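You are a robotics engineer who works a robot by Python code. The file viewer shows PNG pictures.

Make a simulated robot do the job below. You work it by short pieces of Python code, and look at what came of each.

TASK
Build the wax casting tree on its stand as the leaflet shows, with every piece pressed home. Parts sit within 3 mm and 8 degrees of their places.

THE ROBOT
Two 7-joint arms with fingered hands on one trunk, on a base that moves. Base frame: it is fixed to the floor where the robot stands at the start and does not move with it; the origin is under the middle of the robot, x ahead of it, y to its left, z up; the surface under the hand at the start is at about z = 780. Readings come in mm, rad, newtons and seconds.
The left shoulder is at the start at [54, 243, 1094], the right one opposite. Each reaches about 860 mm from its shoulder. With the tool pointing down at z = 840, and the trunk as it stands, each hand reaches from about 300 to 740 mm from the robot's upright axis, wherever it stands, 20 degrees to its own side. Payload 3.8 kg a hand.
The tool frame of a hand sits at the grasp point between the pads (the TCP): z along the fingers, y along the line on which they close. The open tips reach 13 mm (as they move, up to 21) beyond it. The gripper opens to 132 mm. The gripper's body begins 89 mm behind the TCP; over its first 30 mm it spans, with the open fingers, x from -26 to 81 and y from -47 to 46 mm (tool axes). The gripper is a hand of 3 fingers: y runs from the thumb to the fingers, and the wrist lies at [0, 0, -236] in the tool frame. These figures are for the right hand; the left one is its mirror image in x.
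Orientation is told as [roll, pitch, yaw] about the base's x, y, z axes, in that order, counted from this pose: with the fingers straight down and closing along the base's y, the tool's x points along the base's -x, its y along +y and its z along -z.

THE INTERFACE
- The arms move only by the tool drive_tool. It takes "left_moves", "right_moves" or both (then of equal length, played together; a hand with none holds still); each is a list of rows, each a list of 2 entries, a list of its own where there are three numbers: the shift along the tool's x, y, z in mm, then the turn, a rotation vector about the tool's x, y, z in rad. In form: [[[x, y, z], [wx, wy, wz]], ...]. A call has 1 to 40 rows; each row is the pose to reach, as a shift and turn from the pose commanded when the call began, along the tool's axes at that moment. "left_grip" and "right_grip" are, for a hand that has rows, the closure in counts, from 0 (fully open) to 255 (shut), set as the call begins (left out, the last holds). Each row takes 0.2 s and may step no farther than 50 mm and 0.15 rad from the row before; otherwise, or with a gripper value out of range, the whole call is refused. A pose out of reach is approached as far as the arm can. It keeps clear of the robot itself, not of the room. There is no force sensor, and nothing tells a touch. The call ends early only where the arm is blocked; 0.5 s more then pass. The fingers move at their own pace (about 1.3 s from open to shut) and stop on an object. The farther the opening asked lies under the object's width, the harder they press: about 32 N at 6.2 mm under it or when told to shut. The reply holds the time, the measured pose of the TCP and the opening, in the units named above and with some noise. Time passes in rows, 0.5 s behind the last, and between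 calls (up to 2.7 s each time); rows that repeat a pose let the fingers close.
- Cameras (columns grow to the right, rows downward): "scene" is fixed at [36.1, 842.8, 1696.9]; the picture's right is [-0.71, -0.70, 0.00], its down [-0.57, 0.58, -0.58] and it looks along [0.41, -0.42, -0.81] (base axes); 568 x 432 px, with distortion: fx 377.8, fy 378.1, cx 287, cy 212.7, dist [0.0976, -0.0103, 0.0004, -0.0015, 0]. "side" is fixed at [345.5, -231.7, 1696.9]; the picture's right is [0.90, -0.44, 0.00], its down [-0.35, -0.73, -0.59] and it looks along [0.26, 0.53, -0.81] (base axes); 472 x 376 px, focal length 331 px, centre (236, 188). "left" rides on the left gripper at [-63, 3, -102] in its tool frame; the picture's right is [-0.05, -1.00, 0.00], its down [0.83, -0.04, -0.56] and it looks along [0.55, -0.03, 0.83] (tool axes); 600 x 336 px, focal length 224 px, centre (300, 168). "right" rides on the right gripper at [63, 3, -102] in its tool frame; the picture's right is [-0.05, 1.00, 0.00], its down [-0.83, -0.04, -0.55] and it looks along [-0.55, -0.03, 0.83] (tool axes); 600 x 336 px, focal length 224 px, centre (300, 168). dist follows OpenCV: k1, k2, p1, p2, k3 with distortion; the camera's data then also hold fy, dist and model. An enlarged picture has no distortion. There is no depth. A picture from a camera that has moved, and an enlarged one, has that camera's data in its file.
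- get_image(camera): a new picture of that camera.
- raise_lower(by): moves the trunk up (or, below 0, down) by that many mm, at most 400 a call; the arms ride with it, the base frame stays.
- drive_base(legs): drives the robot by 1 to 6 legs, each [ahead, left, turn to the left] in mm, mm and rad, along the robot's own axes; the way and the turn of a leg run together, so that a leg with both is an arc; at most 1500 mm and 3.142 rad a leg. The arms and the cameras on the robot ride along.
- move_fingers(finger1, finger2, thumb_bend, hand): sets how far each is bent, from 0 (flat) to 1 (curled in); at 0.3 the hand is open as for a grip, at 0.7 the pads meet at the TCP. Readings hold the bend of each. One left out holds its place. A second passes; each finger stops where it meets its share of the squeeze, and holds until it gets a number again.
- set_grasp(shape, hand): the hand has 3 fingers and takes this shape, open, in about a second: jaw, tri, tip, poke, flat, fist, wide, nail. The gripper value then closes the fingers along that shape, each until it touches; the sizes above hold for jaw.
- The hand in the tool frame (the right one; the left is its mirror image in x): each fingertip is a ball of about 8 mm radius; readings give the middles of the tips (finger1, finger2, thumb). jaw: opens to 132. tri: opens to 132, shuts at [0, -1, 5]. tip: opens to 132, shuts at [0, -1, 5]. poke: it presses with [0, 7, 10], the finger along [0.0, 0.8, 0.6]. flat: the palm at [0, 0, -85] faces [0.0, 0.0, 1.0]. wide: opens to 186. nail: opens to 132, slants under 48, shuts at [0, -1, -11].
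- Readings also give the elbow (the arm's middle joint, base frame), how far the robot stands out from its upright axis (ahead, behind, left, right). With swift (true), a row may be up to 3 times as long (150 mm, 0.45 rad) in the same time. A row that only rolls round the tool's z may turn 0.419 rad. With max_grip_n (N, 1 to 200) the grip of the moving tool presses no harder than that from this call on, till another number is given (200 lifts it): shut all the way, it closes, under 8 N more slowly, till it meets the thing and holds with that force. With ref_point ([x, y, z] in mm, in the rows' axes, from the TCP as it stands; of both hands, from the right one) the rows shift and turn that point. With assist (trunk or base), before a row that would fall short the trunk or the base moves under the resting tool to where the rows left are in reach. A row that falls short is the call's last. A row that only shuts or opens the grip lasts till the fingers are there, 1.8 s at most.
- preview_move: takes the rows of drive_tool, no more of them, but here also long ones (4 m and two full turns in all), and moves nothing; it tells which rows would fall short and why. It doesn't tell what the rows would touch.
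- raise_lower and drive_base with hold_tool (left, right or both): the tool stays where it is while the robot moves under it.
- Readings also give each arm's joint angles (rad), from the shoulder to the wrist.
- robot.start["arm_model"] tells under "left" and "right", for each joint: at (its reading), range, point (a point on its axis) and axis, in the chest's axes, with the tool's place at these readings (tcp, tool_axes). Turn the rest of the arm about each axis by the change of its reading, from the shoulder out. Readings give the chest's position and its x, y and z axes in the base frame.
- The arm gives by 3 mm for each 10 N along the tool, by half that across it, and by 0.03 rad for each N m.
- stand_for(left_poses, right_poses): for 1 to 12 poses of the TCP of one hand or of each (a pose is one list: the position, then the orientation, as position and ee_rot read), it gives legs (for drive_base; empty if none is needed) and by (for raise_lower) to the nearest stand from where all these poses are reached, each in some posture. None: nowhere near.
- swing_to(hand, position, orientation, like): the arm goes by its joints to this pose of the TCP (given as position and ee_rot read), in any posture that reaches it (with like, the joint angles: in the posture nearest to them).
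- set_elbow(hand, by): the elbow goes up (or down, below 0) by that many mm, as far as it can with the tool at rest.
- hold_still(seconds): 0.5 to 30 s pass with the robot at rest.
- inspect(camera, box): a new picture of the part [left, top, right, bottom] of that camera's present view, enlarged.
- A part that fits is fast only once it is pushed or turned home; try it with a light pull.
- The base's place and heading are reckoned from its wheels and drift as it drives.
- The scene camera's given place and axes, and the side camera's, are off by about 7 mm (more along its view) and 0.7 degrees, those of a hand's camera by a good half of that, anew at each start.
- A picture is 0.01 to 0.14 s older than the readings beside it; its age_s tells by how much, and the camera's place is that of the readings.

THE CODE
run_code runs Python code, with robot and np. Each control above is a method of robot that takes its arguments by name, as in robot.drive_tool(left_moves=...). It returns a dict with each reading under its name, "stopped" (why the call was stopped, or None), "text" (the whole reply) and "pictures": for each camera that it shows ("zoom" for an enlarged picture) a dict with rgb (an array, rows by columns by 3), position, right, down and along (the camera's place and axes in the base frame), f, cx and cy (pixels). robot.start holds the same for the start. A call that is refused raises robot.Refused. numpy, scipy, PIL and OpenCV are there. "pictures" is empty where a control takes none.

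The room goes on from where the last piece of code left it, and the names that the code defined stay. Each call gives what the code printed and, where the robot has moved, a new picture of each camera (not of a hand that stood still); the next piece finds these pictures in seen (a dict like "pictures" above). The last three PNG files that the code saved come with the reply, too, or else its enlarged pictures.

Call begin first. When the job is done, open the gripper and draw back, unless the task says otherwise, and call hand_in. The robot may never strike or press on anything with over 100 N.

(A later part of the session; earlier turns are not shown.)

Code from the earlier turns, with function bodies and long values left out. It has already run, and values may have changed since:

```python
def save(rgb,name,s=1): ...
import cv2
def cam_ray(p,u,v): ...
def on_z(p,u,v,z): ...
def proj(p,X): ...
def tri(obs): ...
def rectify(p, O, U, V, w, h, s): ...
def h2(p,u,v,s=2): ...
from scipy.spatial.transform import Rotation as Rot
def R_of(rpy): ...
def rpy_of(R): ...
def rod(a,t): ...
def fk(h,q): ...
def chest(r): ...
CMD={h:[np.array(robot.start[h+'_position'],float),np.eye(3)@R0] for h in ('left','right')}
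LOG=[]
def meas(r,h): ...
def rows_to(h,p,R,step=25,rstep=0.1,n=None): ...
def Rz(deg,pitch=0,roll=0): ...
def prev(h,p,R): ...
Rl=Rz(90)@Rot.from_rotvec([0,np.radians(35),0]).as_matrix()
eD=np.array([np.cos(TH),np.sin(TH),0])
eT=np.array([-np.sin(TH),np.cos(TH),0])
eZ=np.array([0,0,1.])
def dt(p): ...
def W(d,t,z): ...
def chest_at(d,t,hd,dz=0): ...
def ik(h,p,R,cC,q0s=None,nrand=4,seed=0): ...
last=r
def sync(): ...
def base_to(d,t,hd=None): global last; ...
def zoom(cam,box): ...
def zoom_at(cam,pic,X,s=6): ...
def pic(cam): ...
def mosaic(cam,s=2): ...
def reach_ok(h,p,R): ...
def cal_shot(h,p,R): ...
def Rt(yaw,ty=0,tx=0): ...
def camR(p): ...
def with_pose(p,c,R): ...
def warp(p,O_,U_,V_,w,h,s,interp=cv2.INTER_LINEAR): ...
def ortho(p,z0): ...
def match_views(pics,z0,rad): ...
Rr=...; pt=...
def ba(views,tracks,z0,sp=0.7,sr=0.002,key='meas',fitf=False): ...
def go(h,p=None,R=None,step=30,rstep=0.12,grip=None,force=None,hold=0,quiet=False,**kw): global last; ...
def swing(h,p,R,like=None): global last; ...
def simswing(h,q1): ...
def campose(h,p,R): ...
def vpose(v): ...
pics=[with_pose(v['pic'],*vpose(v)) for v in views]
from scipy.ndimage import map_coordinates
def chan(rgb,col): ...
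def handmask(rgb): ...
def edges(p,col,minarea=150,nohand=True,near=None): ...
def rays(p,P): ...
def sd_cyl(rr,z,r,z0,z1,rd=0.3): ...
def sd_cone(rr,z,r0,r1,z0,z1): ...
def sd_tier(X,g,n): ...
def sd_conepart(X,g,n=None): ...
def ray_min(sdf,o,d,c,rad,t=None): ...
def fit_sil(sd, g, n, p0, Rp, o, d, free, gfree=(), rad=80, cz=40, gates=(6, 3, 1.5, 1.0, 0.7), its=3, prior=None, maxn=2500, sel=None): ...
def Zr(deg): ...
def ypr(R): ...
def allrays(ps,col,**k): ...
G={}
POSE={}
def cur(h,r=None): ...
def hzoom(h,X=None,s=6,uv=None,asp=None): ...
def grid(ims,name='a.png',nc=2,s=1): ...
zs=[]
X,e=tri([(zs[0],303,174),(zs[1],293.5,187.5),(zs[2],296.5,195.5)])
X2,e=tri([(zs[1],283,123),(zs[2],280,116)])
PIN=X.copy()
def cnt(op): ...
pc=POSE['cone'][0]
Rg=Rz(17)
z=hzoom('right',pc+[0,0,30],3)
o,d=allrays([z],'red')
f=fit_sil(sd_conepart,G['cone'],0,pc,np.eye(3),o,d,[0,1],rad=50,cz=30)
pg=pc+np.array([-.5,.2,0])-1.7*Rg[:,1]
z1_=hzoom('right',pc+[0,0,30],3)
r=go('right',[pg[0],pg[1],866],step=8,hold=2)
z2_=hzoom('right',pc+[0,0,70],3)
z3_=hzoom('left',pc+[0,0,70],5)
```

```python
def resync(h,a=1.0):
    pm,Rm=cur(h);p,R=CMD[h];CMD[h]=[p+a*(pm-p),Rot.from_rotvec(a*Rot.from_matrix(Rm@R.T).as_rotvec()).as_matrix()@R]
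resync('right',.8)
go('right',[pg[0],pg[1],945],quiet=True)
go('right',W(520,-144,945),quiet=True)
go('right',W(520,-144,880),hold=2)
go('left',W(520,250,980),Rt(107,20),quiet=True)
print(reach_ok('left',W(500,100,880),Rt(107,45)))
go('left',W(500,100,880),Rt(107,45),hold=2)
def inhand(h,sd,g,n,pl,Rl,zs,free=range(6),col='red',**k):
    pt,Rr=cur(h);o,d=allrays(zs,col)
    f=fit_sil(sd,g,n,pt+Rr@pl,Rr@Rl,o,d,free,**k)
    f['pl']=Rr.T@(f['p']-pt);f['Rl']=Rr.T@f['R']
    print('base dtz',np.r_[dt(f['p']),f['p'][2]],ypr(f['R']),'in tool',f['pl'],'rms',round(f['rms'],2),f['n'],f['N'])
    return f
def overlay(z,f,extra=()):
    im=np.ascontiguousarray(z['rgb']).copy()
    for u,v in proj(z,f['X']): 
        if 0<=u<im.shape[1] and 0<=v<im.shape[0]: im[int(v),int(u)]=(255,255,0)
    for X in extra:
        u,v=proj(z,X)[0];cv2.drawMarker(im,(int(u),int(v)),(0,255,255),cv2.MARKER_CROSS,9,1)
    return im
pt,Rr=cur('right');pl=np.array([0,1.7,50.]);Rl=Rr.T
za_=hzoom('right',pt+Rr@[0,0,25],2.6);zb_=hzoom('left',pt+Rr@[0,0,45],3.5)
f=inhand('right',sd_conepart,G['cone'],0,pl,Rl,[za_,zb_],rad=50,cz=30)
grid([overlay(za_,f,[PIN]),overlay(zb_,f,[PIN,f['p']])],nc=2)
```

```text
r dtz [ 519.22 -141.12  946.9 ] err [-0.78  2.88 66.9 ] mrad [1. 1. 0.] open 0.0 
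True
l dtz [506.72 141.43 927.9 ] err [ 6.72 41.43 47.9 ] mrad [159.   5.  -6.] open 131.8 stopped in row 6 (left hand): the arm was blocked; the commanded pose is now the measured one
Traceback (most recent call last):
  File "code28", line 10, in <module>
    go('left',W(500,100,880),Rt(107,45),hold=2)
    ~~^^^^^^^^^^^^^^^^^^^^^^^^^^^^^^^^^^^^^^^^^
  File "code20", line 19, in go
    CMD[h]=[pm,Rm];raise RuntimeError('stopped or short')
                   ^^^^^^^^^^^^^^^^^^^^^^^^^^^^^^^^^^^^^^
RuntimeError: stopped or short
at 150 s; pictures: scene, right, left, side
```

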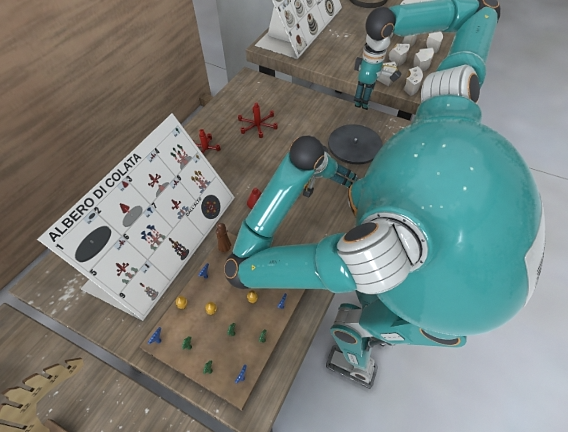

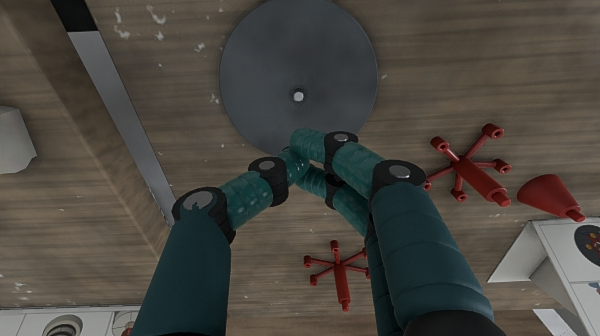

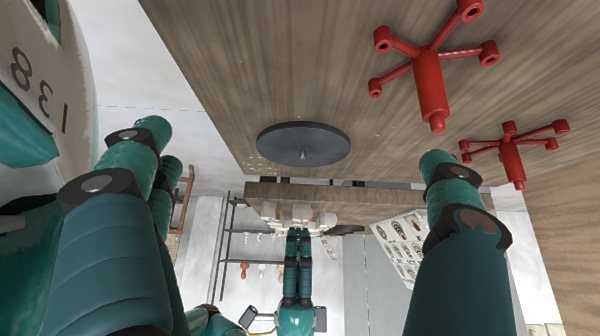

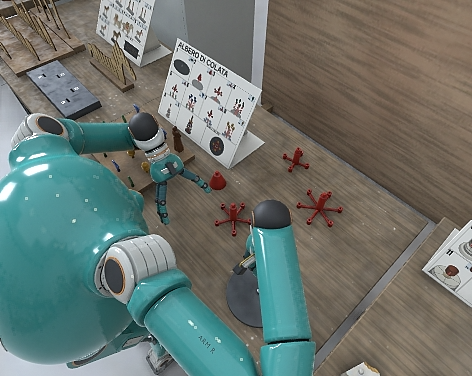

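```python
print(last['text'])
c,C=chest(last)
for h in ('left','right'):
    p,R,pts=fk(h,last[h+'_joint angles']);print(h,[np.round(np.r_[dt(c+C@x),(c+C@x)[2]]) for x in pts])
a=zoom('scene',[130,170,330,415]);b=zoom('side',[60,90,260,250])
grid([a,b],s=1.3)
```

```text
time_s: 150.1
left_position: [445.2, 280.3, 927.9]
left_ee_rot: [0.005, 0.626, 1.865]
left_opening: 131.8
left_shape: jaw
left_bend: [0.3, 0.3, 0.3]
left_fingertips: [[-12.7, 74.1, 5.0], [13.1, 73.8, 4.8], [-0.7, -75.5, 3.6]]
left_joint angles: [1.225, 0.421, -0.595, 2.477, -1.932, 1.791, 1.833]
left_elbow: [396.0, 621.0, 903.7]
right_position: [535.9, 12.2, 947.5]
right_ee_rot: [0.002, 0.007, 0.298]
right_opening: 0.0
right_shape: jaw
right_bend: [0.72, 0.72, 0.72]
right_fingertips: [[12.0, 2.6, 4.0], [-11.6, 2.7, 2.6], [0.4, -4.0, 1.9]]
right_joint angles: [2.958, 2.168, -2.327, 2.505, 1.784, -1.682, -0.668]
right_elbow: [405.2, -251.6, 1144.2]
left joints allow a turn about the tool's z of: [5.061, -1.222]
trunk travel left (down, up): [-402.0, 80.0]
robot x, y, heading: [159.9, 252.6, 0.296]
stands out: [402.0, 280.0, 365.0, 622.0]
chest position: [193.5, 261.3, 1103.4]
chest axes: [[0.8767, 0.2673, -0.4], [-0.2917, 0.9565, -0.0001], [0.3826, 0.1168, 0.9165]]
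stopped in row 6 (left hand): the arm was blocked; the commanded pose is now the measured one
left [array([ 277.,  369., 1095.]), array([ 300.,  434., 1100.]), array([ 371.,  456., 1038.]), array([554., 483., 906.]), array([557., 409., 972.]), array([ 507.,  280., 1120.]), array([ 507.,  248., 1076.])]
right [array([ 280.,   21., 1095.]), array([ 299.,  -36., 1129.]), array([ 295., -132., 1132.]), array([ 315., -359., 1145.]), array([ 395., -302., 1162.]), array([ 519., -144., 1184.]), array([ 518., -143., 1129.])]
at 150 s; pictures: a.png
```

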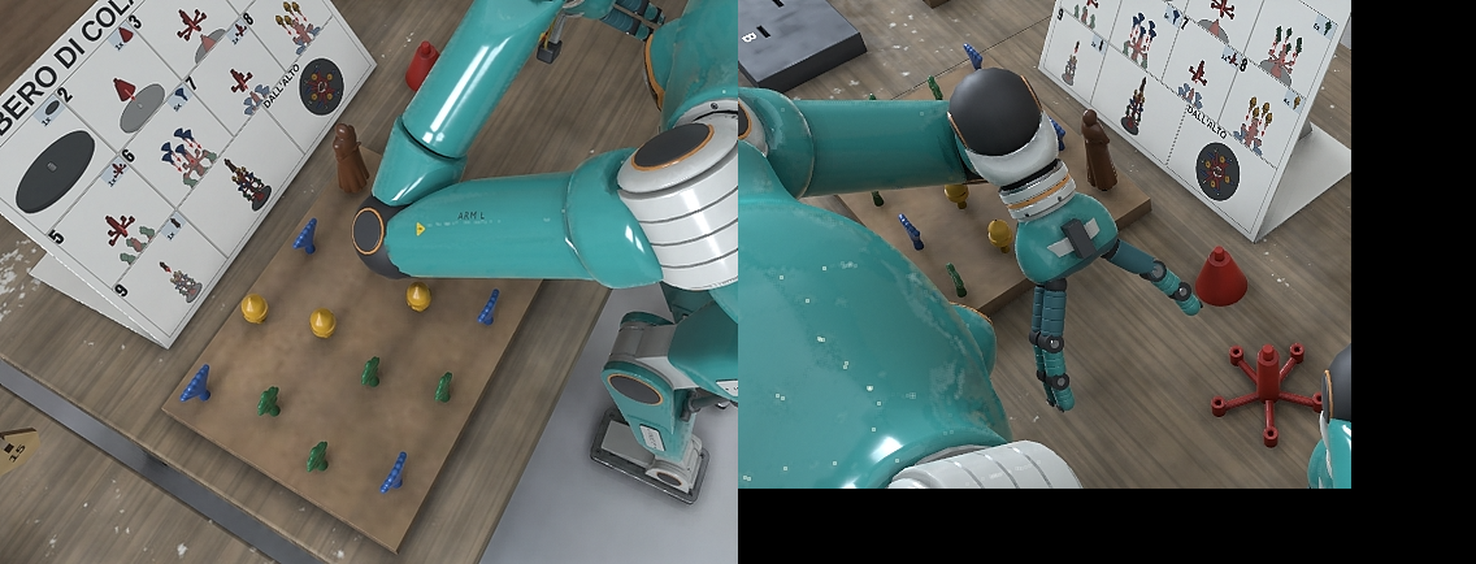

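```python
r=robot.set_elbow(hand='left',by=200);last=r;print(r['text']);sync()
a=zoom('scene',[130,190,330,415]);b=zoom('side',[80,100,240,220])
grid([a,b],s=1.3)
```

```text
time_s: 151.9
left_position: [445.4, 280.1, 928.0]
left_ee_rot: [0.005, 0.626, 1.865]
left_opening: 131.8
left_shape: jaw
left_bend: [0.3, 0.3, 0.3]
left_fingertips: [[-12.7, 74.1, 5.0], [13.1, 73.8, 4.8], [-0.7, -75.5, 3.6]]
left_joint angles: [1.798, 0.902, -1.187, 2.501, -1.813, 1.031, 2.063]
left_elbow: [417.0, 714.9, 1109.7]
right_position: [536.0, 12.1, 947.3]
right_ee_rot: [0.002, 0.009, 0.298]
right_opening: 0.0
right_shape: jaw
right_bend: [0.72, 0.72, 0.72]
right_fingertips: [[12.0, 2.6, 4.0], [-11.6, 2.7, 2.6], [0.4, -4.0, 1.9]]
right_joint angles: [2.955, 2.166, -2.33, 2.505, 1.78, -1.679, -0.67]
right_elbow: [400.8, -251.1, 1147.5]
trunk travel left (down, up): [-402.0, 80.0]
robot x, y, heading: [160.0, 252.5, 0.296]
stands out: [438.0, 280.0, 431.0, 622.0]
chest position: [193.4, 260.8, 1104.5]
chest axes: [[0.8773, 0.2674, -0.3986], [-0.2916, 0.9566, 0.0], [0.3813, 0.1162, 0.9171]]
at 152 s; pictures: scene, side, a.png
```

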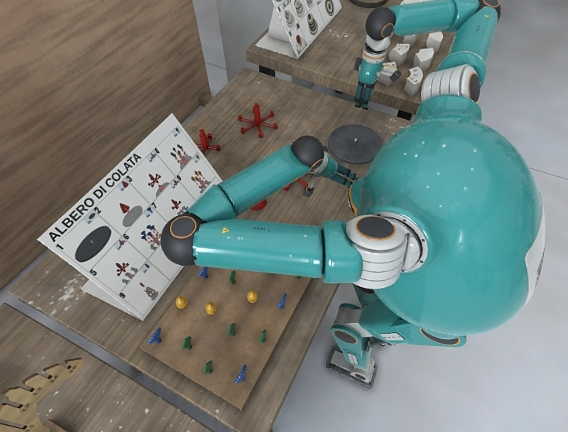

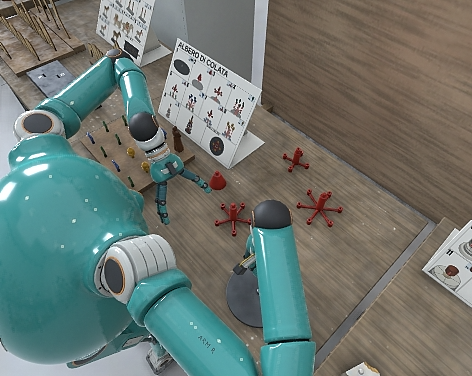

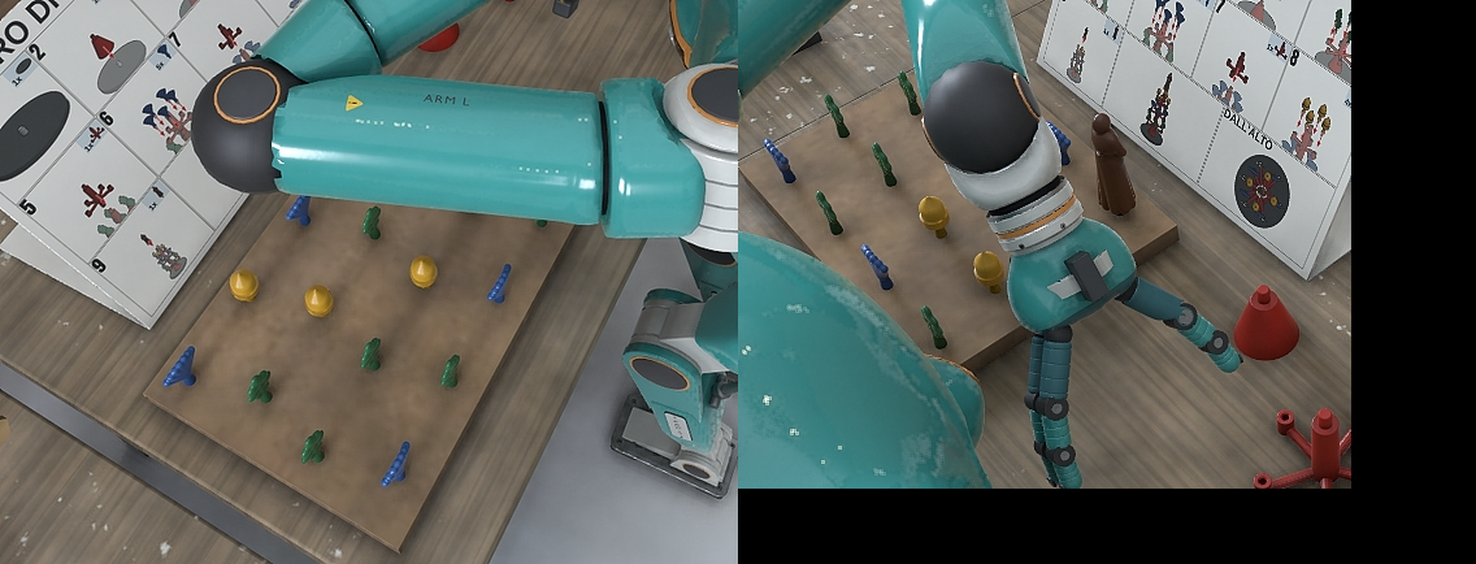

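```python
def D3(p): return np.r_[dt(p),p[2]]
ELB={'left':1060,'right':1060}
def drive(h,pt,Rt_,step=30,rstep=0.12,hold=0,grip=None,force=None,n=None):
    global last
    rows=rows_to(h,pt,Rt_,step,rstep,n);rows=rows+[rows[-1]]*hold
    a={h+'_moves':rows}
    if grip is not None: a[h+'_grip']=int(grip)
    if force is not None: a['max_grip_n']=force
    r=robot.drive_tool(**a);last=r;CMD[h]=[np.array(pt,float),Rt_.copy()]
    pm,Rm=meas(r,h);LOG.append((h,pt,Rt_,pm,Rm,r[h+'_joint angles'],r[h+'_elbow'],r['time_s']))
    msg=[l for l in r['text'].split('\n') if l.split(':')[0] not in r or 'reach' in l]
    if r['stopped'] or any('reach' in l for l in msg):
        print(r['stopped'],msg,D3(pm),r[h+'_joint angles']);CMD[h]=[pm,Rm];raise RuntimeError('stopped or short')
    return r
def report(h):
    pm,Rm=cur(h);e=pm-CMD[h][0];er=Rot.from_matrix(Rm@CMD[h][1].T).as_rotvec()
    print(h[0],'t',last['time_s'],'dtz',np.round(D3(pm),1),'err',np.round(D3(e),1),'mrad',np.round(D3(er)*1000),'open',last[h+'_opening'],'elb',np.round(D3(np.array(last[h+'_elbow']))),'q',np.round(last[h+'_joint angles'],1))
def go(h,p=None,R=None,step=30,rstep=0.12,grip=None,force=None,hold=0,quiet=False,chunk=3,held=False,tol=8,rs=0.5):
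    global last
    p=CMD[h][0].copy() if p is None else np.array(p,float);R=CMD[h][1].copy() if R is None else R
    while True:
        p0,Rc=CMD[h];w=Rot.from_matrix(Rc.T@R).as_rotvec()
        n=max(1,int(np.ceil(max(np.linalg.norm(p-p0)/step,np.linalg.norm(w)/rstep))))
        k=min(n,max(chunk,int(chunk*min(30/step,0.12/rstep,8))));fin=k==n
        pt=p0+(p-p0)*k/n;Rt_=Rc@Rot.from_rotvec(w*k/n).as_matrix()
        r=drive(h,pt,Rt_,n=k,hold=hold if fin else 0,grip=grip,force=force);grip=force=None
        if np.linalg.norm(cur(h)[0]-pt)>tol: report(h);print(r['text']);resync(h);raise RuntimeError('off target')
        if held and r[h+'_opening']<held: report(h);raise RuntimeError('lost the part')
        if r[h+'_elbow'][2]<ELB[h]:
            z_=r[h+'_elbow'][2];last=robot.set_elbow(hand=h,by=float(ELB[h]+70-z_));print('  elbow',h,z_,'->',last[h+'_elbow'][2])
            if last[h+'_elbow'][2]<ELB[h]-70: report(h);raise RuntimeError('elbow low')
        if fin: break
        if rs: resync(h,rs)
    if not quiet: report(h)
    return last
go('left',W(540,200,990),Rt(107,15))
r=base_to(160,215)
go('right',W(600,-60,960),grip=cnt(70))
go('left',W(520,420,1040),Rt(107,0))
go('right',W(682,222,930),Rz(17))
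z=hzoom('right',POSE['cone'][0]+[0,0,30],3);o,d=allrays([z],'red')
f=fit_sil(sd_conepart,G['cone'],0,POSE['cone'][0],np.eye(3),o,d,[0,1],rad=60,cz=30,gates=(15,10,5,2,1));print(D3(f['p']),f['p']-pc,f['rms'],f['n'],f['N'])
grid([overlay(z,f)],nc=1)
```

```text
l t 153.6 dtz [538.6 199.6 990.8] err [-1.4 -0.4  0.8] mrad [ 1.  7. -1.] open 131.8 elb [ 592.  552. 1191.] q [ 2.1  0.9 -1.1  2.3 -1.3  1.4  1.9]
None [95.7, 249.2, 0.298] [162.91 211.47] [391.5, 343.0, 989.8] [467.0, 9.4, 948.0]
r t 157.1 dtz [597.1 -59.4 960.8] err [-2.9  0.6  0.8] mrad [ 2.  2. -0.] open 70.1 elb [ 394. -273. 1253.] q [ 2.5  1.5 -2.   2.1  1.9 -1.4 -0.7]
l t 160.2 dtz [ 521.2  419.  1042.8] err [ 1.2 -1.   2.8] mrad [4. 0. 0.] open 131.8 elb [ 425.  694. 1214.] q [ 2.1  1.4 -1.   2.2 -1.1  1.7  1.3]
r t 165.7 dtz [679.7 222.5 928.3] err [-2.3  0.5 -1.7] mrad [ 1. -2.  0.] open 70.1 elb [ 537.  -30. 1244.] q [ 2.4  0.6 -1.8  1.4  2.1 -1.2 -0.4]
[685.31 227.52 780.  ] [2.03 4.27 0.  ] 0.28575986425196215 444 447
Traceback (most recent call last):
  File "code31", line 44, in <module>
    grid([overlay(z,f)],nc=1)
          ^^^^^^^
NameError: name 'overlay' is not defined
at 166 s; pictures: scene, right, left, side, 309_zoom.png
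```

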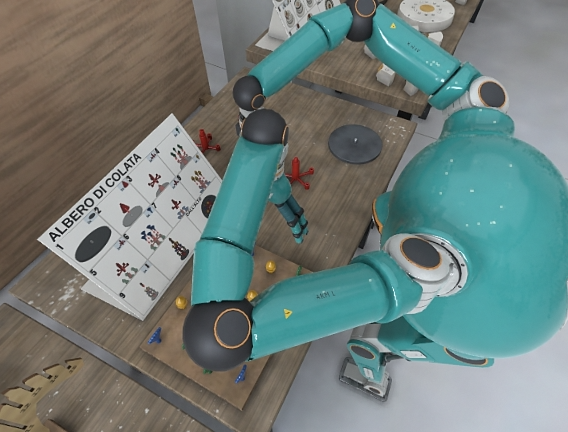

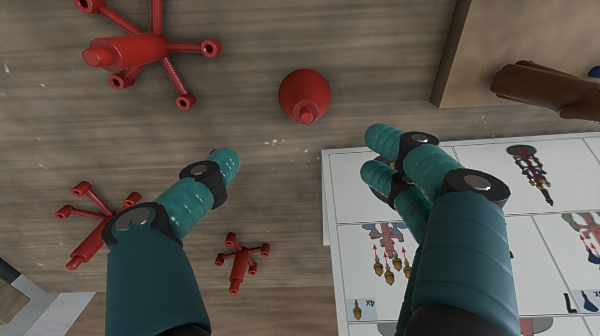

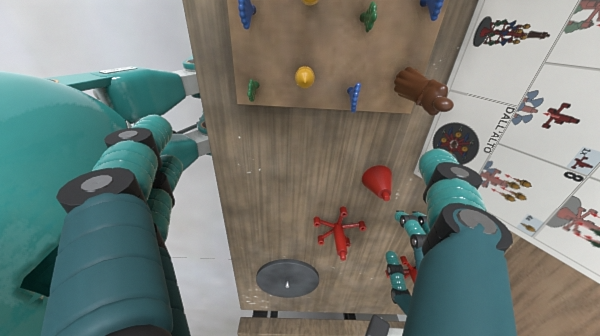

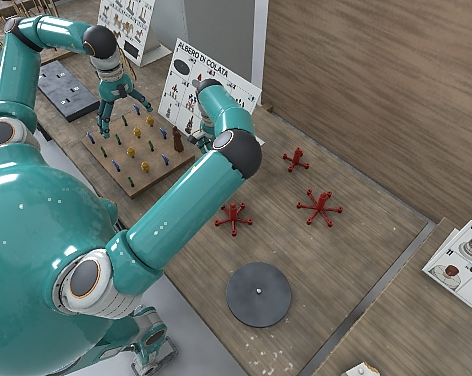

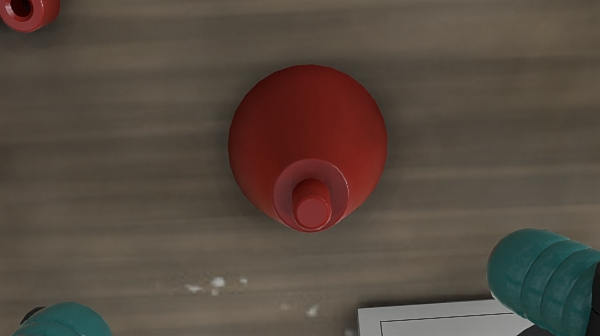

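```python
def inhand(h,sd,g,n,pl,Rl,zs,free=range(6),col='red',pr=True,**k):
    pt,Rr=cur(h);o,d=allrays(zs,col)
    f=fit_sil(sd,g,n,pt+Rr@pl,Rr@Rl,o,d,free,**k)
    f['pl']=Rr.T@(f['p']-pt);f['Rl']=Rr.T@f['R']
    if pr: print('  part dtz',D3(f['p']),ypr(f['R']),'in tool',f['pl'],'rms',round(f['rms'],2),f['n'],f['N'])
    return f
def overlay(z,f,extra=()):
    im=np.ascontiguousarray(z['rgb']).copy()
    for u,v in (proj(z,f['X']) if f else []): 
        if 0<=u<im.shape[1] and 0<=v<im.shape[0]: im[int(v),int(u)]=(255,255,0)
    for X in extra:
        u,v=proj(z,X)[0];cv2.drawMarker(im,(int(u),int(v)),(0,255,255),cv2.MARKER_CROSS,9,1)
    return im
def fine(h,p,R=None,tol=0.9,it=3,quiet=False):
    R=CMD[h][1].copy() if R is None else R
    for i in range(it):
        pm,Rm=cur(h);e=np.array(p)-pm;er=Rot.from_matrix(R@Rm.T).as_rotvec()
        if np.linalg.norm(e)<tol and np.linalg.norm(er)<0.005: break
        drive(h,CMD[h][0]+.85*e,Rot.from_rotvec(.8*er).as_matrix()@CMD[h][1],step=10,hold=1)
    CMD[h]=[np.array(p,float),R]
    if not quiet: report(h)
pc=f['p'];pg=pc-1.4*Rg[:,1]
go('right',[pg[0],pg[1],865],Rg,quiet=True);fine('right',[pg[0],pg[1],865],Rg)
go('right',[pg[0],pg[1],815],Rg,step=15,hold=1)
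go('right',grip=cnt(42),hold=1)
r=go('right',grip=255,force=4,hold=8);print(r['right_fingertips'],r['right_bend'])
r=go('right',[pg[0],pg[1],822],step=3,hold=1,rs=0)
zs=[]
for i in range(4):
    pt,Rr=cur('right');z=hzoom('right',pt+Rr@[0,0,8],2.2);zs.append(z)
    f=inhand('right',sd_conepart,G['cone'],0,np.array([0,1.4,35.]),Rr.T,[z],rad=50,cz=30)
    last=robot.hold_still(seconds=2);print(last['time_s'],last['right_opening'],last['right_fingertips'])
grid([overlay(zs[0],None),overlay(zs[-1],f)])
```

```text
r t 167.8 dtz [685.6 226.4 864.2] err [ 0.3  0.2 -0.8] mrad [ 1. -2.  0.] open 70.1 elb [ 549.  -17. 1211.] q [ 2.3  0.6 -1.9  1.4  2.  -1.2 -0.4]
r t 169.3 dtz [686.4 226.1 815.5] err [1.1 0.  0.5] mrad [-2. -0. -3.] open 70.1 elb [ 558.   -7. 1182.] q [ 2.2  0.5 -1.9  1.4  2.  -1.1 -0.4]
r t 170.6 dtz [686.3 226.4 815.8] err [1.  0.3 0.8] mrad [ 1. -3. -1.] open 42.1 elb [ 558.   -7. 1182.] q [ 2.2  0.5 -1.9  1.4  2.  -1.1 -0.4]
r t 172.7 dtz [686.2 226.2 815.9] err [0.9 0.1 0.9] mrad [ 1. -3. -1.] open 33.4 elb [ 558.   -7. 1182.] q [ 2.2  0.5 -1.9  1.4  2.  -1.1 -0.4]
[[12.3, 23.7, 4.5], [-12.4, 22.5, 5.5], [0.1, -26.0, 4.0]] [0.6, 0.61, 0.6]
r t 173.6 dtz [686.6 226.7 823.3] err [1.3 0.6 1.3] mrad [ 1. -3. -1.] open 33.4 elb [ 558.  -11. 1186.] q [ 2.2  0.5 -1.9  1.4  2.  -1.1 -0.4]
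  part dtz [684.38 226.86 785.13] {'yaw': 0.44, 'tilt_dt': array([ 3.44, -0.26])} in tool [ 2.31  0.13 38.16] rms 0.23 331 407
175.6 33.4 [[12.3, 23.7, 4.5], [-12.4, 22.5, 5.5], [0.1, -26.0, 4.0]]
  part dtz [684.52 226.76 784.91] {'yaw': 0.43, 'tilt_dt': array([ 3.56, -0.28])} in tool [ 2.24  0.16 38.39] rms 0.23 359 440
177.6 33.4 [[12.3, 23.7, 4.5], [-12.4, 22.5, 5.5], [0.1, -26.0, 4.0]]
  part dtz [684.48 226.73 784.98] {'yaw': 0.42, 'tilt_dt': array([ 3.54, -0.25])} in tool [ 2.28  0.13 38.31] rms 0.23 332 408
179.6 32.5 [[12.3, 23.7, 4.5], [-12.4, 22.5, 5.5], [-0.2, -25.4, 2.9]]
  part dtz [684.49 227.11 785.26] {'yaw': 0.46, 'tilt_dt': array([ 3.2 , -0.22])} in tool [ 2.27  0.51 38.03] rms 0.22 344 428
181.6 32.5 [[12.3, 23.7, 4.5], [-12.4, 22.5, 5.5], [-0.2, -25.4, 2.9]]
at 182 s; pictures: scene, right, side, a.png
```

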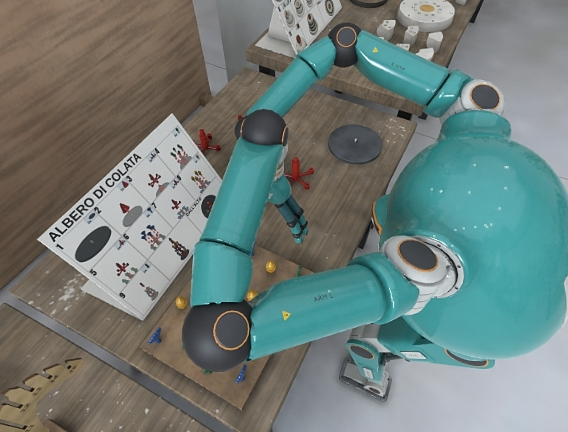

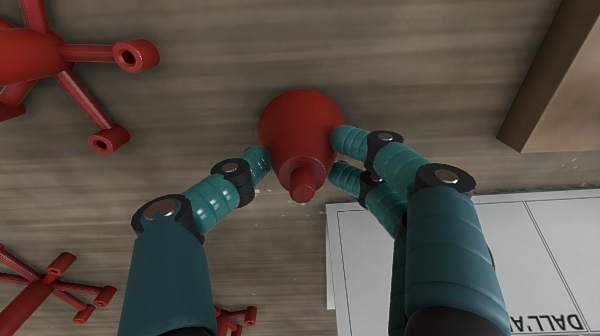

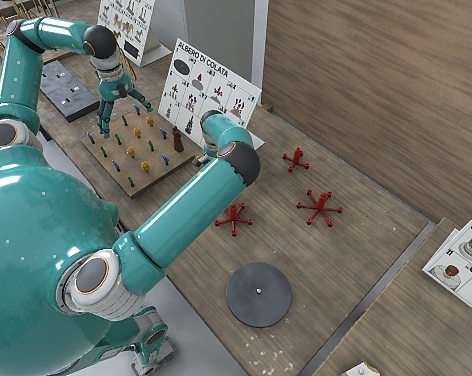

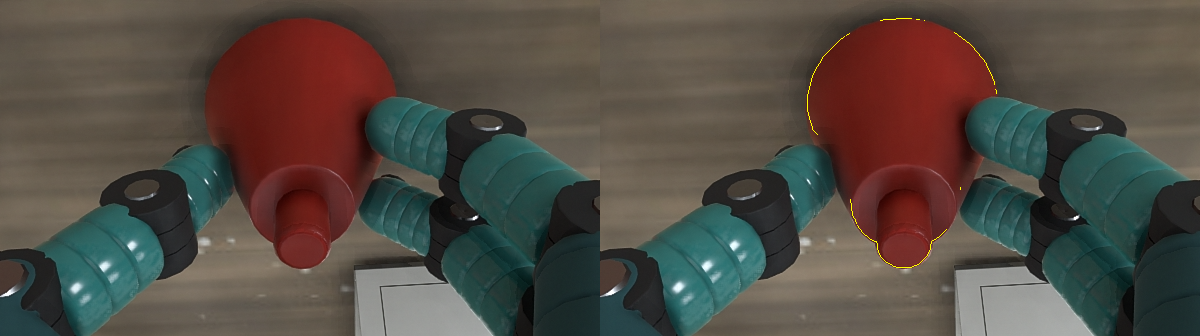

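```python
go('right',W(685,226,832),step=5,held=28)
go('right',W(520,200,832),step=14,held=28)
go('right',W(505,0,834),step=14,held=28)
go('right',W(507,-25,856),step=8,held=28)
go('right',W(520,-144,858),step=14,held=28,hold=2)
go('left',W(530,220,990),Rt(107,15))
go('left',W(520,120,920),Rt(107,35),hold=2,chunk=2)
pt,Rr=cur('right')
za_=hzoom('right',pt+Rr@[0,0,15],2.2);zb_=hzoom('left',pt+Rr@[0,0,30],4.5)
f=inhand('right',sd_conepart,G['cone'],0,f['pl'],f['Rl'],[za_,zb_],rad=50,cz=30)
grid([overlay(za_,f,[PIN]),overlay(zb_,f,[PIN,f['p']])],nc=2)
```

```text
r t 182.5 dtz [684.2 226.4 832.7] err [-0.8  0.4  0.7] mrad [ 1. -3. -1.] open 33.1 elb [ 554.  -15. 1189.] q [ 2.3  0.6 -1.9  1.4  2.  -1.1 -0.4]
r t 187.2 dtz [519.  201.5 831. ] err [-1.   1.5 -1. ] mrad [-3. -0. -3.] open 33.0 elb [ 532.  -32. 1256.] q [ 2.4  0.6 -2.   2.1  1.8 -0.9  0.2]
r t 192.5 dtz [504.9  -2.  834.1] err [-0.1 -2.   0.1] mrad [3. 1. 1.] open 32.8 elb [ 442. -243. 1234.] q [ 2.4  1.4 -2.2  2.4  1.5 -1.  -0.1]
r t 194.3 dtz [507.4 -23.6 854. ] err [ 0.4  1.4 -2. ] mrad [2. 1. 1.] open 32.4 elb [ 411. -269. 1231.] q [ 2.4  1.5 -2.1  2.4  1.6 -1.1 -0.3]
r t 197.3 dtz [ 520.2 -144.9  858.5] err [ 0.2 -0.9  0.5] mrad [-3. -2.  0.] open 32.4 elb [ 304. -328. 1194.] q [ 2.4  1.9 -2.2  2.3  1.6 -1.2 -0.8]
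l t 200.2 dtz [528.8 219.7 991.6] err [-1.2 -0.3  1.6] mrad [-2.  2.  1.] open 131.8 elb [ 530.  577. 1180.] q [ 2.1  1.  -1.1  2.1 -1.3  1.4  1.7]
l t 202.8 dtz [521.1 119.3 923.6] err [ 1.1 -0.7  3.6] mrad [-0. -3. -1.] open 131.8 elb [ 548.  549. 1097.] q [ 1.8  0.8 -1.2  2.2 -1.7  1.   1.8]
  part dtz [ 519.28 -144.22  822.06] {'yaw': 0.53, 'tilt_dt': array([0.22, 0.77])} in tool [ 0.92  0.57 36.53] rms 0.29 442 899
at 203 s; pictures: scene, right, left, side, a.png
```

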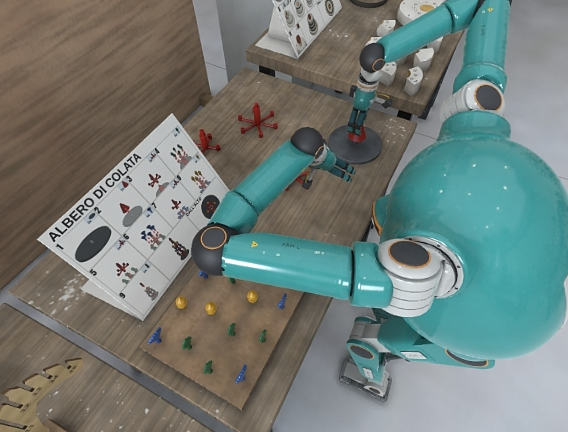

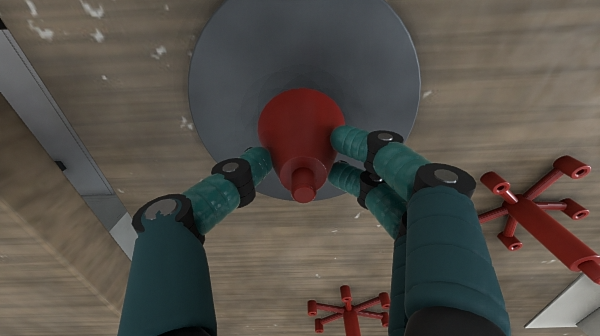

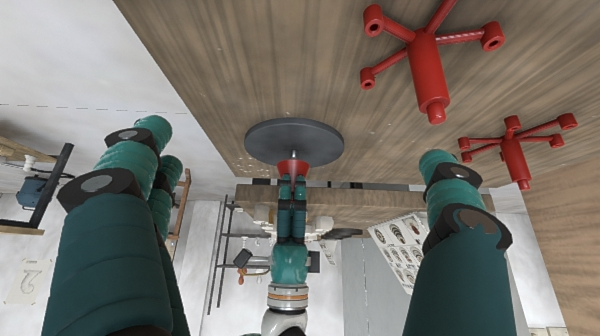

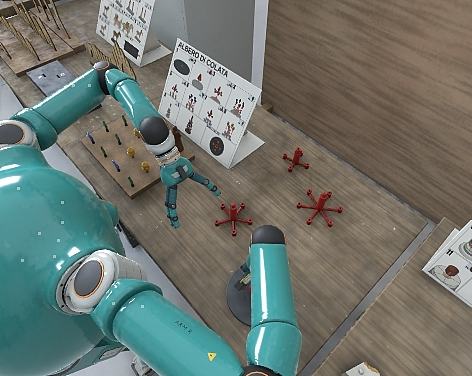

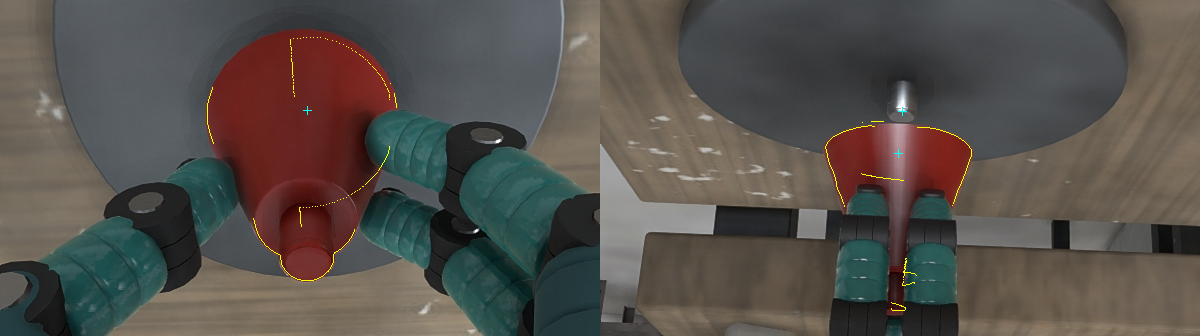

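```python
def fit_circle(ps,c,r,free=(0,1),fn=None,sign=0,search=(4,2,1),angles=None,thr=3,nrm=np.array([0,0,1.]),masks=None,pr=True,N=120):
    # x=[cx,cy,cz,r]; edge of fn(rgb) along the circle; sign=+1: value rises outward
    x=np.r_[c,r].astype(float);free=list(free)
    fn=fn or (lambda f:f[...,0]-f[...,2])
    ims=[cv2.GaussianBlur(fn(p['rgb'].astype(np.float32)),(0,0),0.8) for p in ps]
    hms=[cv2.dilate(handmask(p['rgb']).astype(np.uint8),np.ones((7,7),np.uint8)).astype(np.float32) if masks is None else masks[i] for i,p in enumerate(ps)]
    for sr in search:
      for it in range(2):
        Js=[];es=[];Xs=[]
        for p,im,hm in zip(ps,ims,hms):
            an=np.linspace(0,2*np.pi,N,endpoint=False);e=np.c_[np.cos(an),np.sin(an),0*an]
            if angles is not None: e=e[angles(p,x[:3],e)]
            X=x[:3]+x[3]*e;uv=proj(p,X);tg=proj(p,X+.01*np.cross(eZ,e))-uv;n=np.c_[tg[:,1],-tg[:,0]];n/=np.linalg.norm(n,axis=1,keepdims=True)
            n*=np.sign(((proj(p,X+.01*e)-uv)*n).sum(1))[:,None]
            sc=p['f']/np.dot(x[:3]-p['position'],p['along']);ss=np.arange(-sr*sc-1,sr*sc+1.01,.25)
            Q=uv[:,None]+ss[None,:,None]*n[:,None]-.5
            v=map_coordinates(im,[Q[...,1],Q[...,0]],order=3,mode='nearest');g=np.gradient(v,axis=1)*4;g=np.abs(g) if sign==0 else g*sign
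            k=g.argmax(1);ok=(g.max(1)>thr)&(k>0)&(k<len(ss)-1)&(uv[:,0]>4)&(uv[:,1]>4)&(uv[:,0]<im.shape[1]-4)&(uv[:,1]<im.shape[0]-4)&(map_coordinates(hm,[uv[:,1]-.5,uv[:,0]-.5],order=0,mode='nearest')<.5)
            J=np.stack([((proj(p,X+.01*dd)-uv)*n).sum(1)/.01 for dd in (np.array([1,0,0]),np.array([0,1,0]),eZ,e)],1)/sc
            Js.append(J[ok]);es.append(ss[k][ok]/sc);Xs.append(X[ok])
        J=np.vstack(Js)[:,free];e=np.concatenate(es);dx=np.zeros(len(free))
        for j in range(8):
            rr=e-J@dx;w=1/(1+(rr/(sr*.25))**2)**2;dx=np.linalg.solve(J.T@(J*w[:,None])+.05*np.eye(len(free)),J.T@(w*e))
        x[free]+=dx
    if pr: print('  circle dtz',D3(x[:3]),'r',round(x[3],2),'n',int((w>.5).sum()),len(w),'med',round(float(np.median(np.abs(rr))),2))
    return dict(c=x[:3].copy(),r=x[3],X=np.vstack(Xs)[w>.5],n=int((w>.5).sum()))
far=lambda p,c,e: (e@(c-p['position']))>-60
nomask=lambda ps:[((lambda f:(f[...,1]>f[...,0]*1.3+3))(p['rgb'].astype(float))).astype(np.float32) for p in ps]
sp_=[pics[i] for i in (0,1,8,9,14,15,16,17,18,19,20,21,22)]
st=fit_circle(sp_,[PIN[0],PIN[1],791],88,free=(0,1,2,3),sign=1,angles=far,masks=nomask(sp_),thr=2)
def hfull(h,s=2):
    c,Rw=campose(h,*cur(h));m=with_pose(mosaic(h,s),c,Rw);m['tool']=cur(h);m['h']=h;return m
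m=hfull('right')
s2=fit_circle([m],st['c'],st['r'],sign=1,angles=far,masks=nomask([m]),thr=2)
s3=fit_circle([m],st['c'],st['r'],free=(0,1,2),sign=1,angles=far,masks=nomask([m]),thr=2)
s4=fit_circle([zb_],s2['c'],st['r'],sign=1,angles=far,masks=nomask([zb_]),thr=2)
grid([overlay(m,s2)[:450,300:900],overlay(zb_,s4)])
```

```text
circle dtz [ 519.72 -142.94  791.07] r 89.67 n 510 669 med 0.09
  circle dtz [ 518.28 -142.27  791.07] r 89.67 n 18 70 med 0.39
  circle dtz [ 518.64 -142.2   791.93] r 89.67 n 63 69 med 0.01
  circle dtz [ 519.92 -146.78  791.07] r 89.67 n 39 50 med 0.08
at 203 s; pictures: a.png
```

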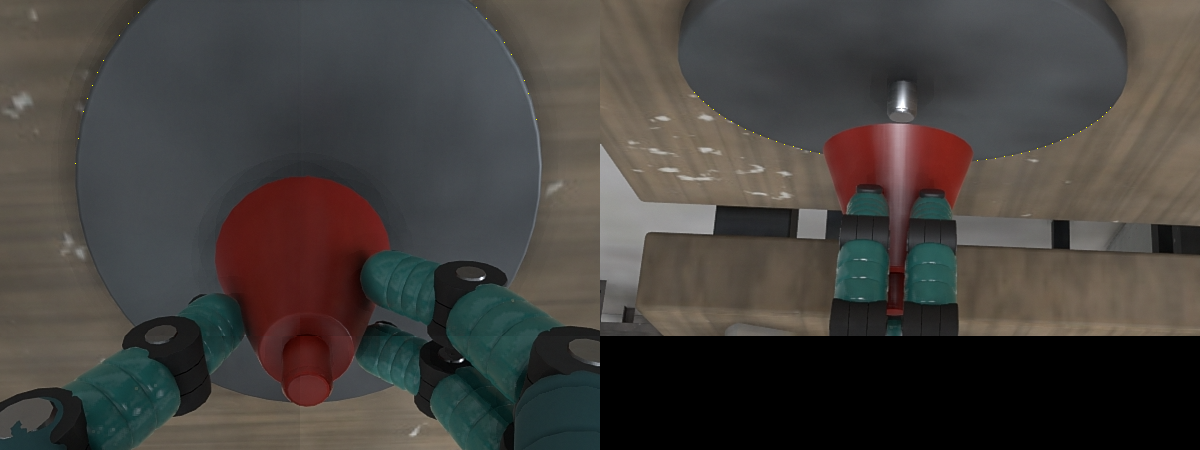

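```python
def nudge(h,dd=0,dtt=0,dz=0,step=3,hold=1,rot=None,about=None,**k):
    p,R=CMD[h];p=p+dd*eD+dtt*eT+dz*eZ
    if rot is not None:
        Q=Rot.from_rotvec(rot).as_matrix();R=Q@R
        if about is not None: a=about-cur(h)[0];p=p+a-Q@a
    drive(h,p,R,step=step,hold=hold,**k);report(h)
nudge('right',0.4,2.0,-14.5)
pt,Rr=cur('right')
m=hfull('right');zb_=hzoom('left',PIN+[0,0,10],6)
s3=fit_circle([m],st['c'],st['r'],free=(0,1,2),sign=1,angles=far,masks=nomask([m]),thr=2)
f=inhand('right',sd_conepart,G['cone'],0,f['pl'],f['Rl'],[m,zb_],rad=50,cz=30)
grid([overlay(zb_,None,[PIN,f['p']])[::-1,::-1]],nc=1,s=2)
```

```text
r t 204.1 dtz [ 522.  -143.2  843.3] err [ 1.6 -1.2 -0.2] mrad [-3. -4.  0.] open 32.3 elb [ 312. -327. 1194.] q [ 2.3  1.9 -2.2  2.3  1.6 -1.2 -0.7]
  circle dtz [ 519.89 -142.08  791.08] r 89.67 n 69 73 med 0.07
  part dtz [ 520.16 -146.06  806.05] {'yaw': 1.02, 'tilt_dt': array([1.6 , 4.06])} in tool [ 2.05 -2.72 37.25] rms 0.23 350 704
at 204 s; pictures: scene, right, side, a.png
```

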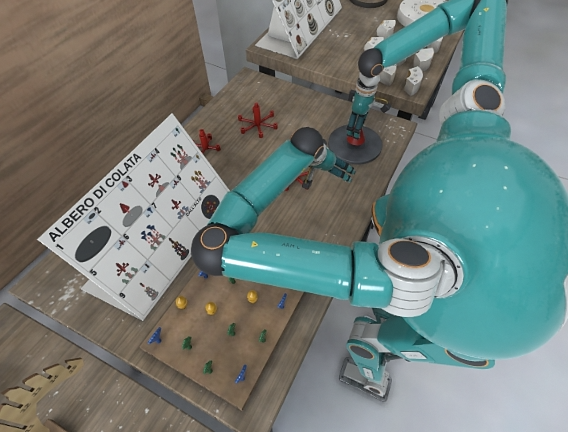

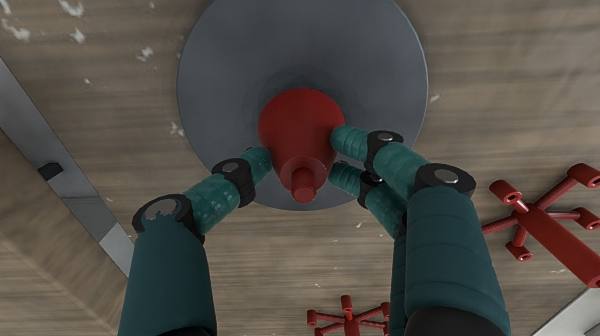

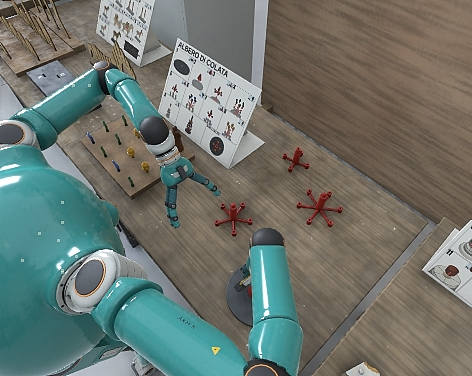

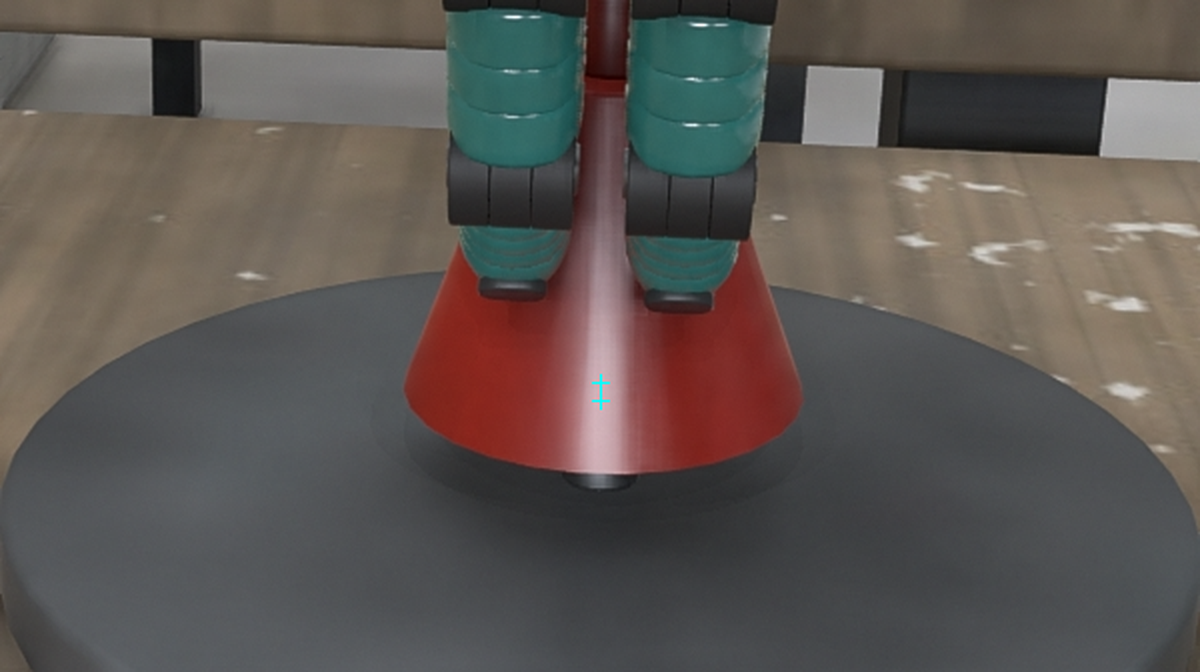

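```python
def edges2(p,col,minarea=100,nohand=True):
    c=chan(p['rgb'],col);m=(c>0).astype(np.uint8)
    m=cv2.morphologyEx(m,cv2.MORPH_CLOSE,np.ones((3,3),np.uint8))
    cs,_=cv2.findContours(m,cv2.RETR_EXTERNAL,cv2.CHAIN_APPROX_NONE)
    cs=[k[:,0,:] for k in cs if cv2.contourArea(k)>minarea]
    if not cs: return np.zeros((0,2))
    P=np.vstack(cs).astype(float);H,Wd=c.shape
    P=P[(P[:,0]>4)&(P[:,0]<Wd-5)&(P[:,1]>4)&(P[:,1]<H-5)]
    gy,gx=np.gradient(cv2.GaussianBlur(m.astype(np.float32),(0,0),1.5))
    s=lambda a,P,o=1:map_coordinates(a,[P[...,1],P[...,0]],order=o,mode='nearest')
    n=np.c_[s(gx,P),s(gy,P)];n/=np.linalg.norm(n,axis=1,keepdims=True)+1e-9
    ss=np.arange(-4,3.01,.25);Q=P[:,None]+ss[None,:,None]*n[:,None]
    f=cv2.GaussianBlur(p['rgb'].astype(np.float32),(0,0),0.6)
    v=np.stack([s(f[...,i],Q,3) for i in range(3)],-1)
    dc=v[:,-5:].mean(1)-v[:,:5].mean(1);dc/=np.linalg.norm(dc,axis=1,keepdims=True)+1e-6
    g=np.gradient((v*dc[:,None]).sum(-1),axis=1);g[:,:4]=0;g[:,-3:]=0
    k=g.argmax(1);i=np.arange(len(P));a,b,c_=g[i,np.maximum(k-1,0)],g[i,k],g[i,np.minimum(k+1,len(ss)-1)]
    off=ss[k]+.25*np.clip((a-c_)/(2*(a-2*b+c_)-1e-9),-.5,.5)
    P=P+n*off[:,None];ok=b>0.8
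    if nohand:
        hm=handmask(p['rgb']).astype(np.float32);ok&=(s(hm,P-4*n)<.3)&(s(hm,P-7*n)<.3)
    return P[ok]+.5
def fit2(sd,g,n,p0,Rp,zs,col='red',free=range(6),gfree=(),rad=80,cz=40,gates=(6,3,1.5,0.8,0.5),its=3,maxn=1500,shift=None,sel=None,prior=None,nohand=True):
    g=np.array(g,float);p0=np.array(p0,float);free=list(free);gfree=list(gfree);shift=[0]*len(zs) if shift is None else shift
    cw=p0+Rp@np.array([0,0,cz]);os_,ds,vi=[],[],[]
    for i,z in enumerate(zs):
        key='E'+col+str(nohand)
        if key not in z: z[key]=edges2(z,col,nohand=nohand)
        o,d=rays(z,z[key]);k=np.where(np.linalg.norm(np.cross(cw-o,d),axis=1)<rad+8)[0]
        if len(k)>maxn: k=np.random.default_rng(0).choice(k,maxn,replace=False)
        os_.append(o[k]);ds.append(d[k]);vi.append(np.full(len(k),i))
    o0=np.vstack(os_);d=np.vstack(ds);vi=np.concatenate(vi);sh=np.zeros((len(zs),3));sv=[i for i in range(len(zs)) if shift[i]>0]
    N=len(free)+len(gfree);tot=np.zeros(N);sig=0.5
    pw=np.full(N,0.02) if prior is None else (sig/np.r_[np.array(prior,float)[free],np.full(len(gfree),5.)])**2
    def app(x):
        dx=np.zeros(6);dx[free]=x[:len(free)];gg=g.copy();gg[gfree]+=x[len(free):]
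        dR=Rot.from_rotvec(np.radians(dx[3:])).as_matrix();cw=p0+Rp@np.array([0,0,cz])
        return cw+dx[:3]+dR@(p0-cw),dR@Rp,gg
    for gate in gates:
        for it in range(its):
            o=o0+sh[vi]
            v,t=ray_min(lambda X:sd(X,g,n),(o-p0)@Rp,d@Rp,np.array([0,0,cz]),rad);Xw=o+t[:,None]*d
            w=np.where(np.abs(v)<gate*1.5,(1-(v/gate/1.5)**2)**2,0)
            if sel is not None: w=w*sel((Xw-p0)@Rp)
            gr=np.stack([(sd((Xw+.02*e-p0)@Rp,g,n)-sd((Xw-.02*e-p0)@Rp,g,n))/.04 for e in np.eye(3)],1)
            gr-=d*(gr*d).sum(1)[:,None];gn=np.linalg.norm(gr,axis=1);w=w*(gn>.3);gr/=np.maximum(gn,.3)[:,None]
            cw=p0+Rp@np.array([0,0,cz]);J=np.c_[-gr,-np.radians(1)*np.cross(Xw-cw,gr)][:,free]
            for j in gfree:
                a=g.copy();a[j]+=.02;b=g.copy();b[j]-=.02;Xl=(Xw-p0)@Rp;J=np.c_[J,(sd(Xl,a,n)-sd(Xl,b,n))/.04]
            for i in sv: J=np.c_[J,gr*(vi==i)[:,None]]
            PW=np.r_[pw,np.repeat([(sig/shift[i])**2 for i in sv],3)];cur_=np.r_[tot,sh[sv].ravel()]
            A=J.T@(J*w[:,None])+np.diag(PW);x=-np.linalg.solve(A+.05*np.eye(len(PW)),J.T@(w*v)+PW*cur_)
            p0,Rp,g=app(x[:N]);tot+=x[:N];sh[sv]+=x[N:].reshape(-1,3)
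    return dict(p=p0,R=Rp,g=g,rms=np.sqrt((w*v*v).sum()/max(w.sum(),1e-9)),n=np.bincount(vi[w>.3],minlength=len(zs)),N=np.bincount(vi,minlength=len(zs)),X=(Xw-sh[vi])[w>.3],vi=vi[w>.3],sh=sh,sd=sig*np.sqrt(np.diag(np.linalg.inv(A)))[:N])
def show(f,tag=''):
    print(' ',tag,'dtz',D3(f['p']),ypr(f['R']),('tool',f['pl']) if 'pl' in f else '','rms',round(f['rms'],2),f['n'],f['N'],'sh',[D3(s).round(1).tolist() for s in f['sh'] if s.any()][:4],'sd',f['sd'][:6])
def inhand(h,sd,g,n,pl,Rl,zs,pr=True,**k):
    pt,Rr=cur(h);k.setdefault('shift',[0 if z.get('h')==h else 1.0 for z in zs])
    f=fit2(sd,g,n,pt+Rr@pl,Rr@Rl,zs,**k)
    f['pl']=Rr.T@(f['p']-pt);f['Rl']=Rr.T@f['R']
    if pr: show(f)
    return f
def ov(z,f,i=None,extra=()):
    return overlay(z,dict(X=f['X'] if i is None else f['X'][f['vi']==i]),extra)
for nm,n in (('t5',5),('t6',6),('t4',4)):
    f_=fit2(sd_tier,G[nm],n,*POSE[nm],pics,free=[0,1,5],gfree=range(11),gates=(2,1,.7),maxn=250);G[nm]=f_['g'];POSE[nm]=(f_['p'],f_['R']);print(nm,D3(f_['p']),ypr(f_['R']),f_['g'],f_['rms'])
f_=fit2(sd_conepart,G['cone'],0,POSE['cone'][0],np.eye(3),pics,free=[0,1],gfree=range(5),rad=50,cz=30,gates=(2,1,.7),maxn=250);G['cone']=f_['g'];print(f_['g'],f_['rms'])
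pl0=np.array([.9,.6,36.5]);Rl0=cur('right')[1].T
f=inhand('right',sd_conepart,G['cone'],0,pl0,Rl0,[m],rad=50,cz=30,free=range(5))
f=inhand('right',sd_conepart,G['cone'],0,pl0,Rl0,[m,zb_],rad=50,cz=30,free=range(5))
grid([ov(m,f,0)[100:436,300:900],ov(zb_,f,1)])
```

```text
t5 [629.27  83.33 780.  ] {'yaw': 30.92, 'tilt_dt': array([0., 0.])} [11.17 72.78  5.83 87.73 55.13  7.24 -0.54 17.76  4.51  5.03  4.71] 0.21174408457124239
t6 [863.23 -76.77 780.  ] {'yaw': 26.72, 'tilt_dt': array([0., 0.])} [11.09 73.32  5.79 87.83 66.09  7.26 -0.19 17.75  4.3   4.86  4.62] 0.1989992703418494
t4 [956.17 108.48 780.  ] {'yaw': 32.52, 'tilt_dt': array([0., 0.])} [11.25 55.05  7.22 73.93 44.09  7.24 -0.19 17.79  4.23  4.7   4.65] 0.19137705599591692
[29.82 11.45 50.06  5.72 63.66] 0.146849934930135
   dtz [ 497.86 -144.74  821.85] {'yaw': -0.65, 'tilt_dt': array([10.  ,  1.81])} ('tool', array([24.28, -1.29, 21.36])) rms 0.25 [77] [185] sh [] sd [1.12 0.45 1.23 0.48 1.19]
   dtz [ 520.34 -142.99  807.14] {'yaw': 0.06, 'tilt_dt': array([0.34, 0.88])} ('tool', array([ 1.84,  0.35, 36.16])) rms 0.13 [108 195] [185 484] sh [[0.4, 0.6, 0.4]] sd [0.56 0.21 0.62 0.39 0.21]
at 204 s; pictures: a.png
```

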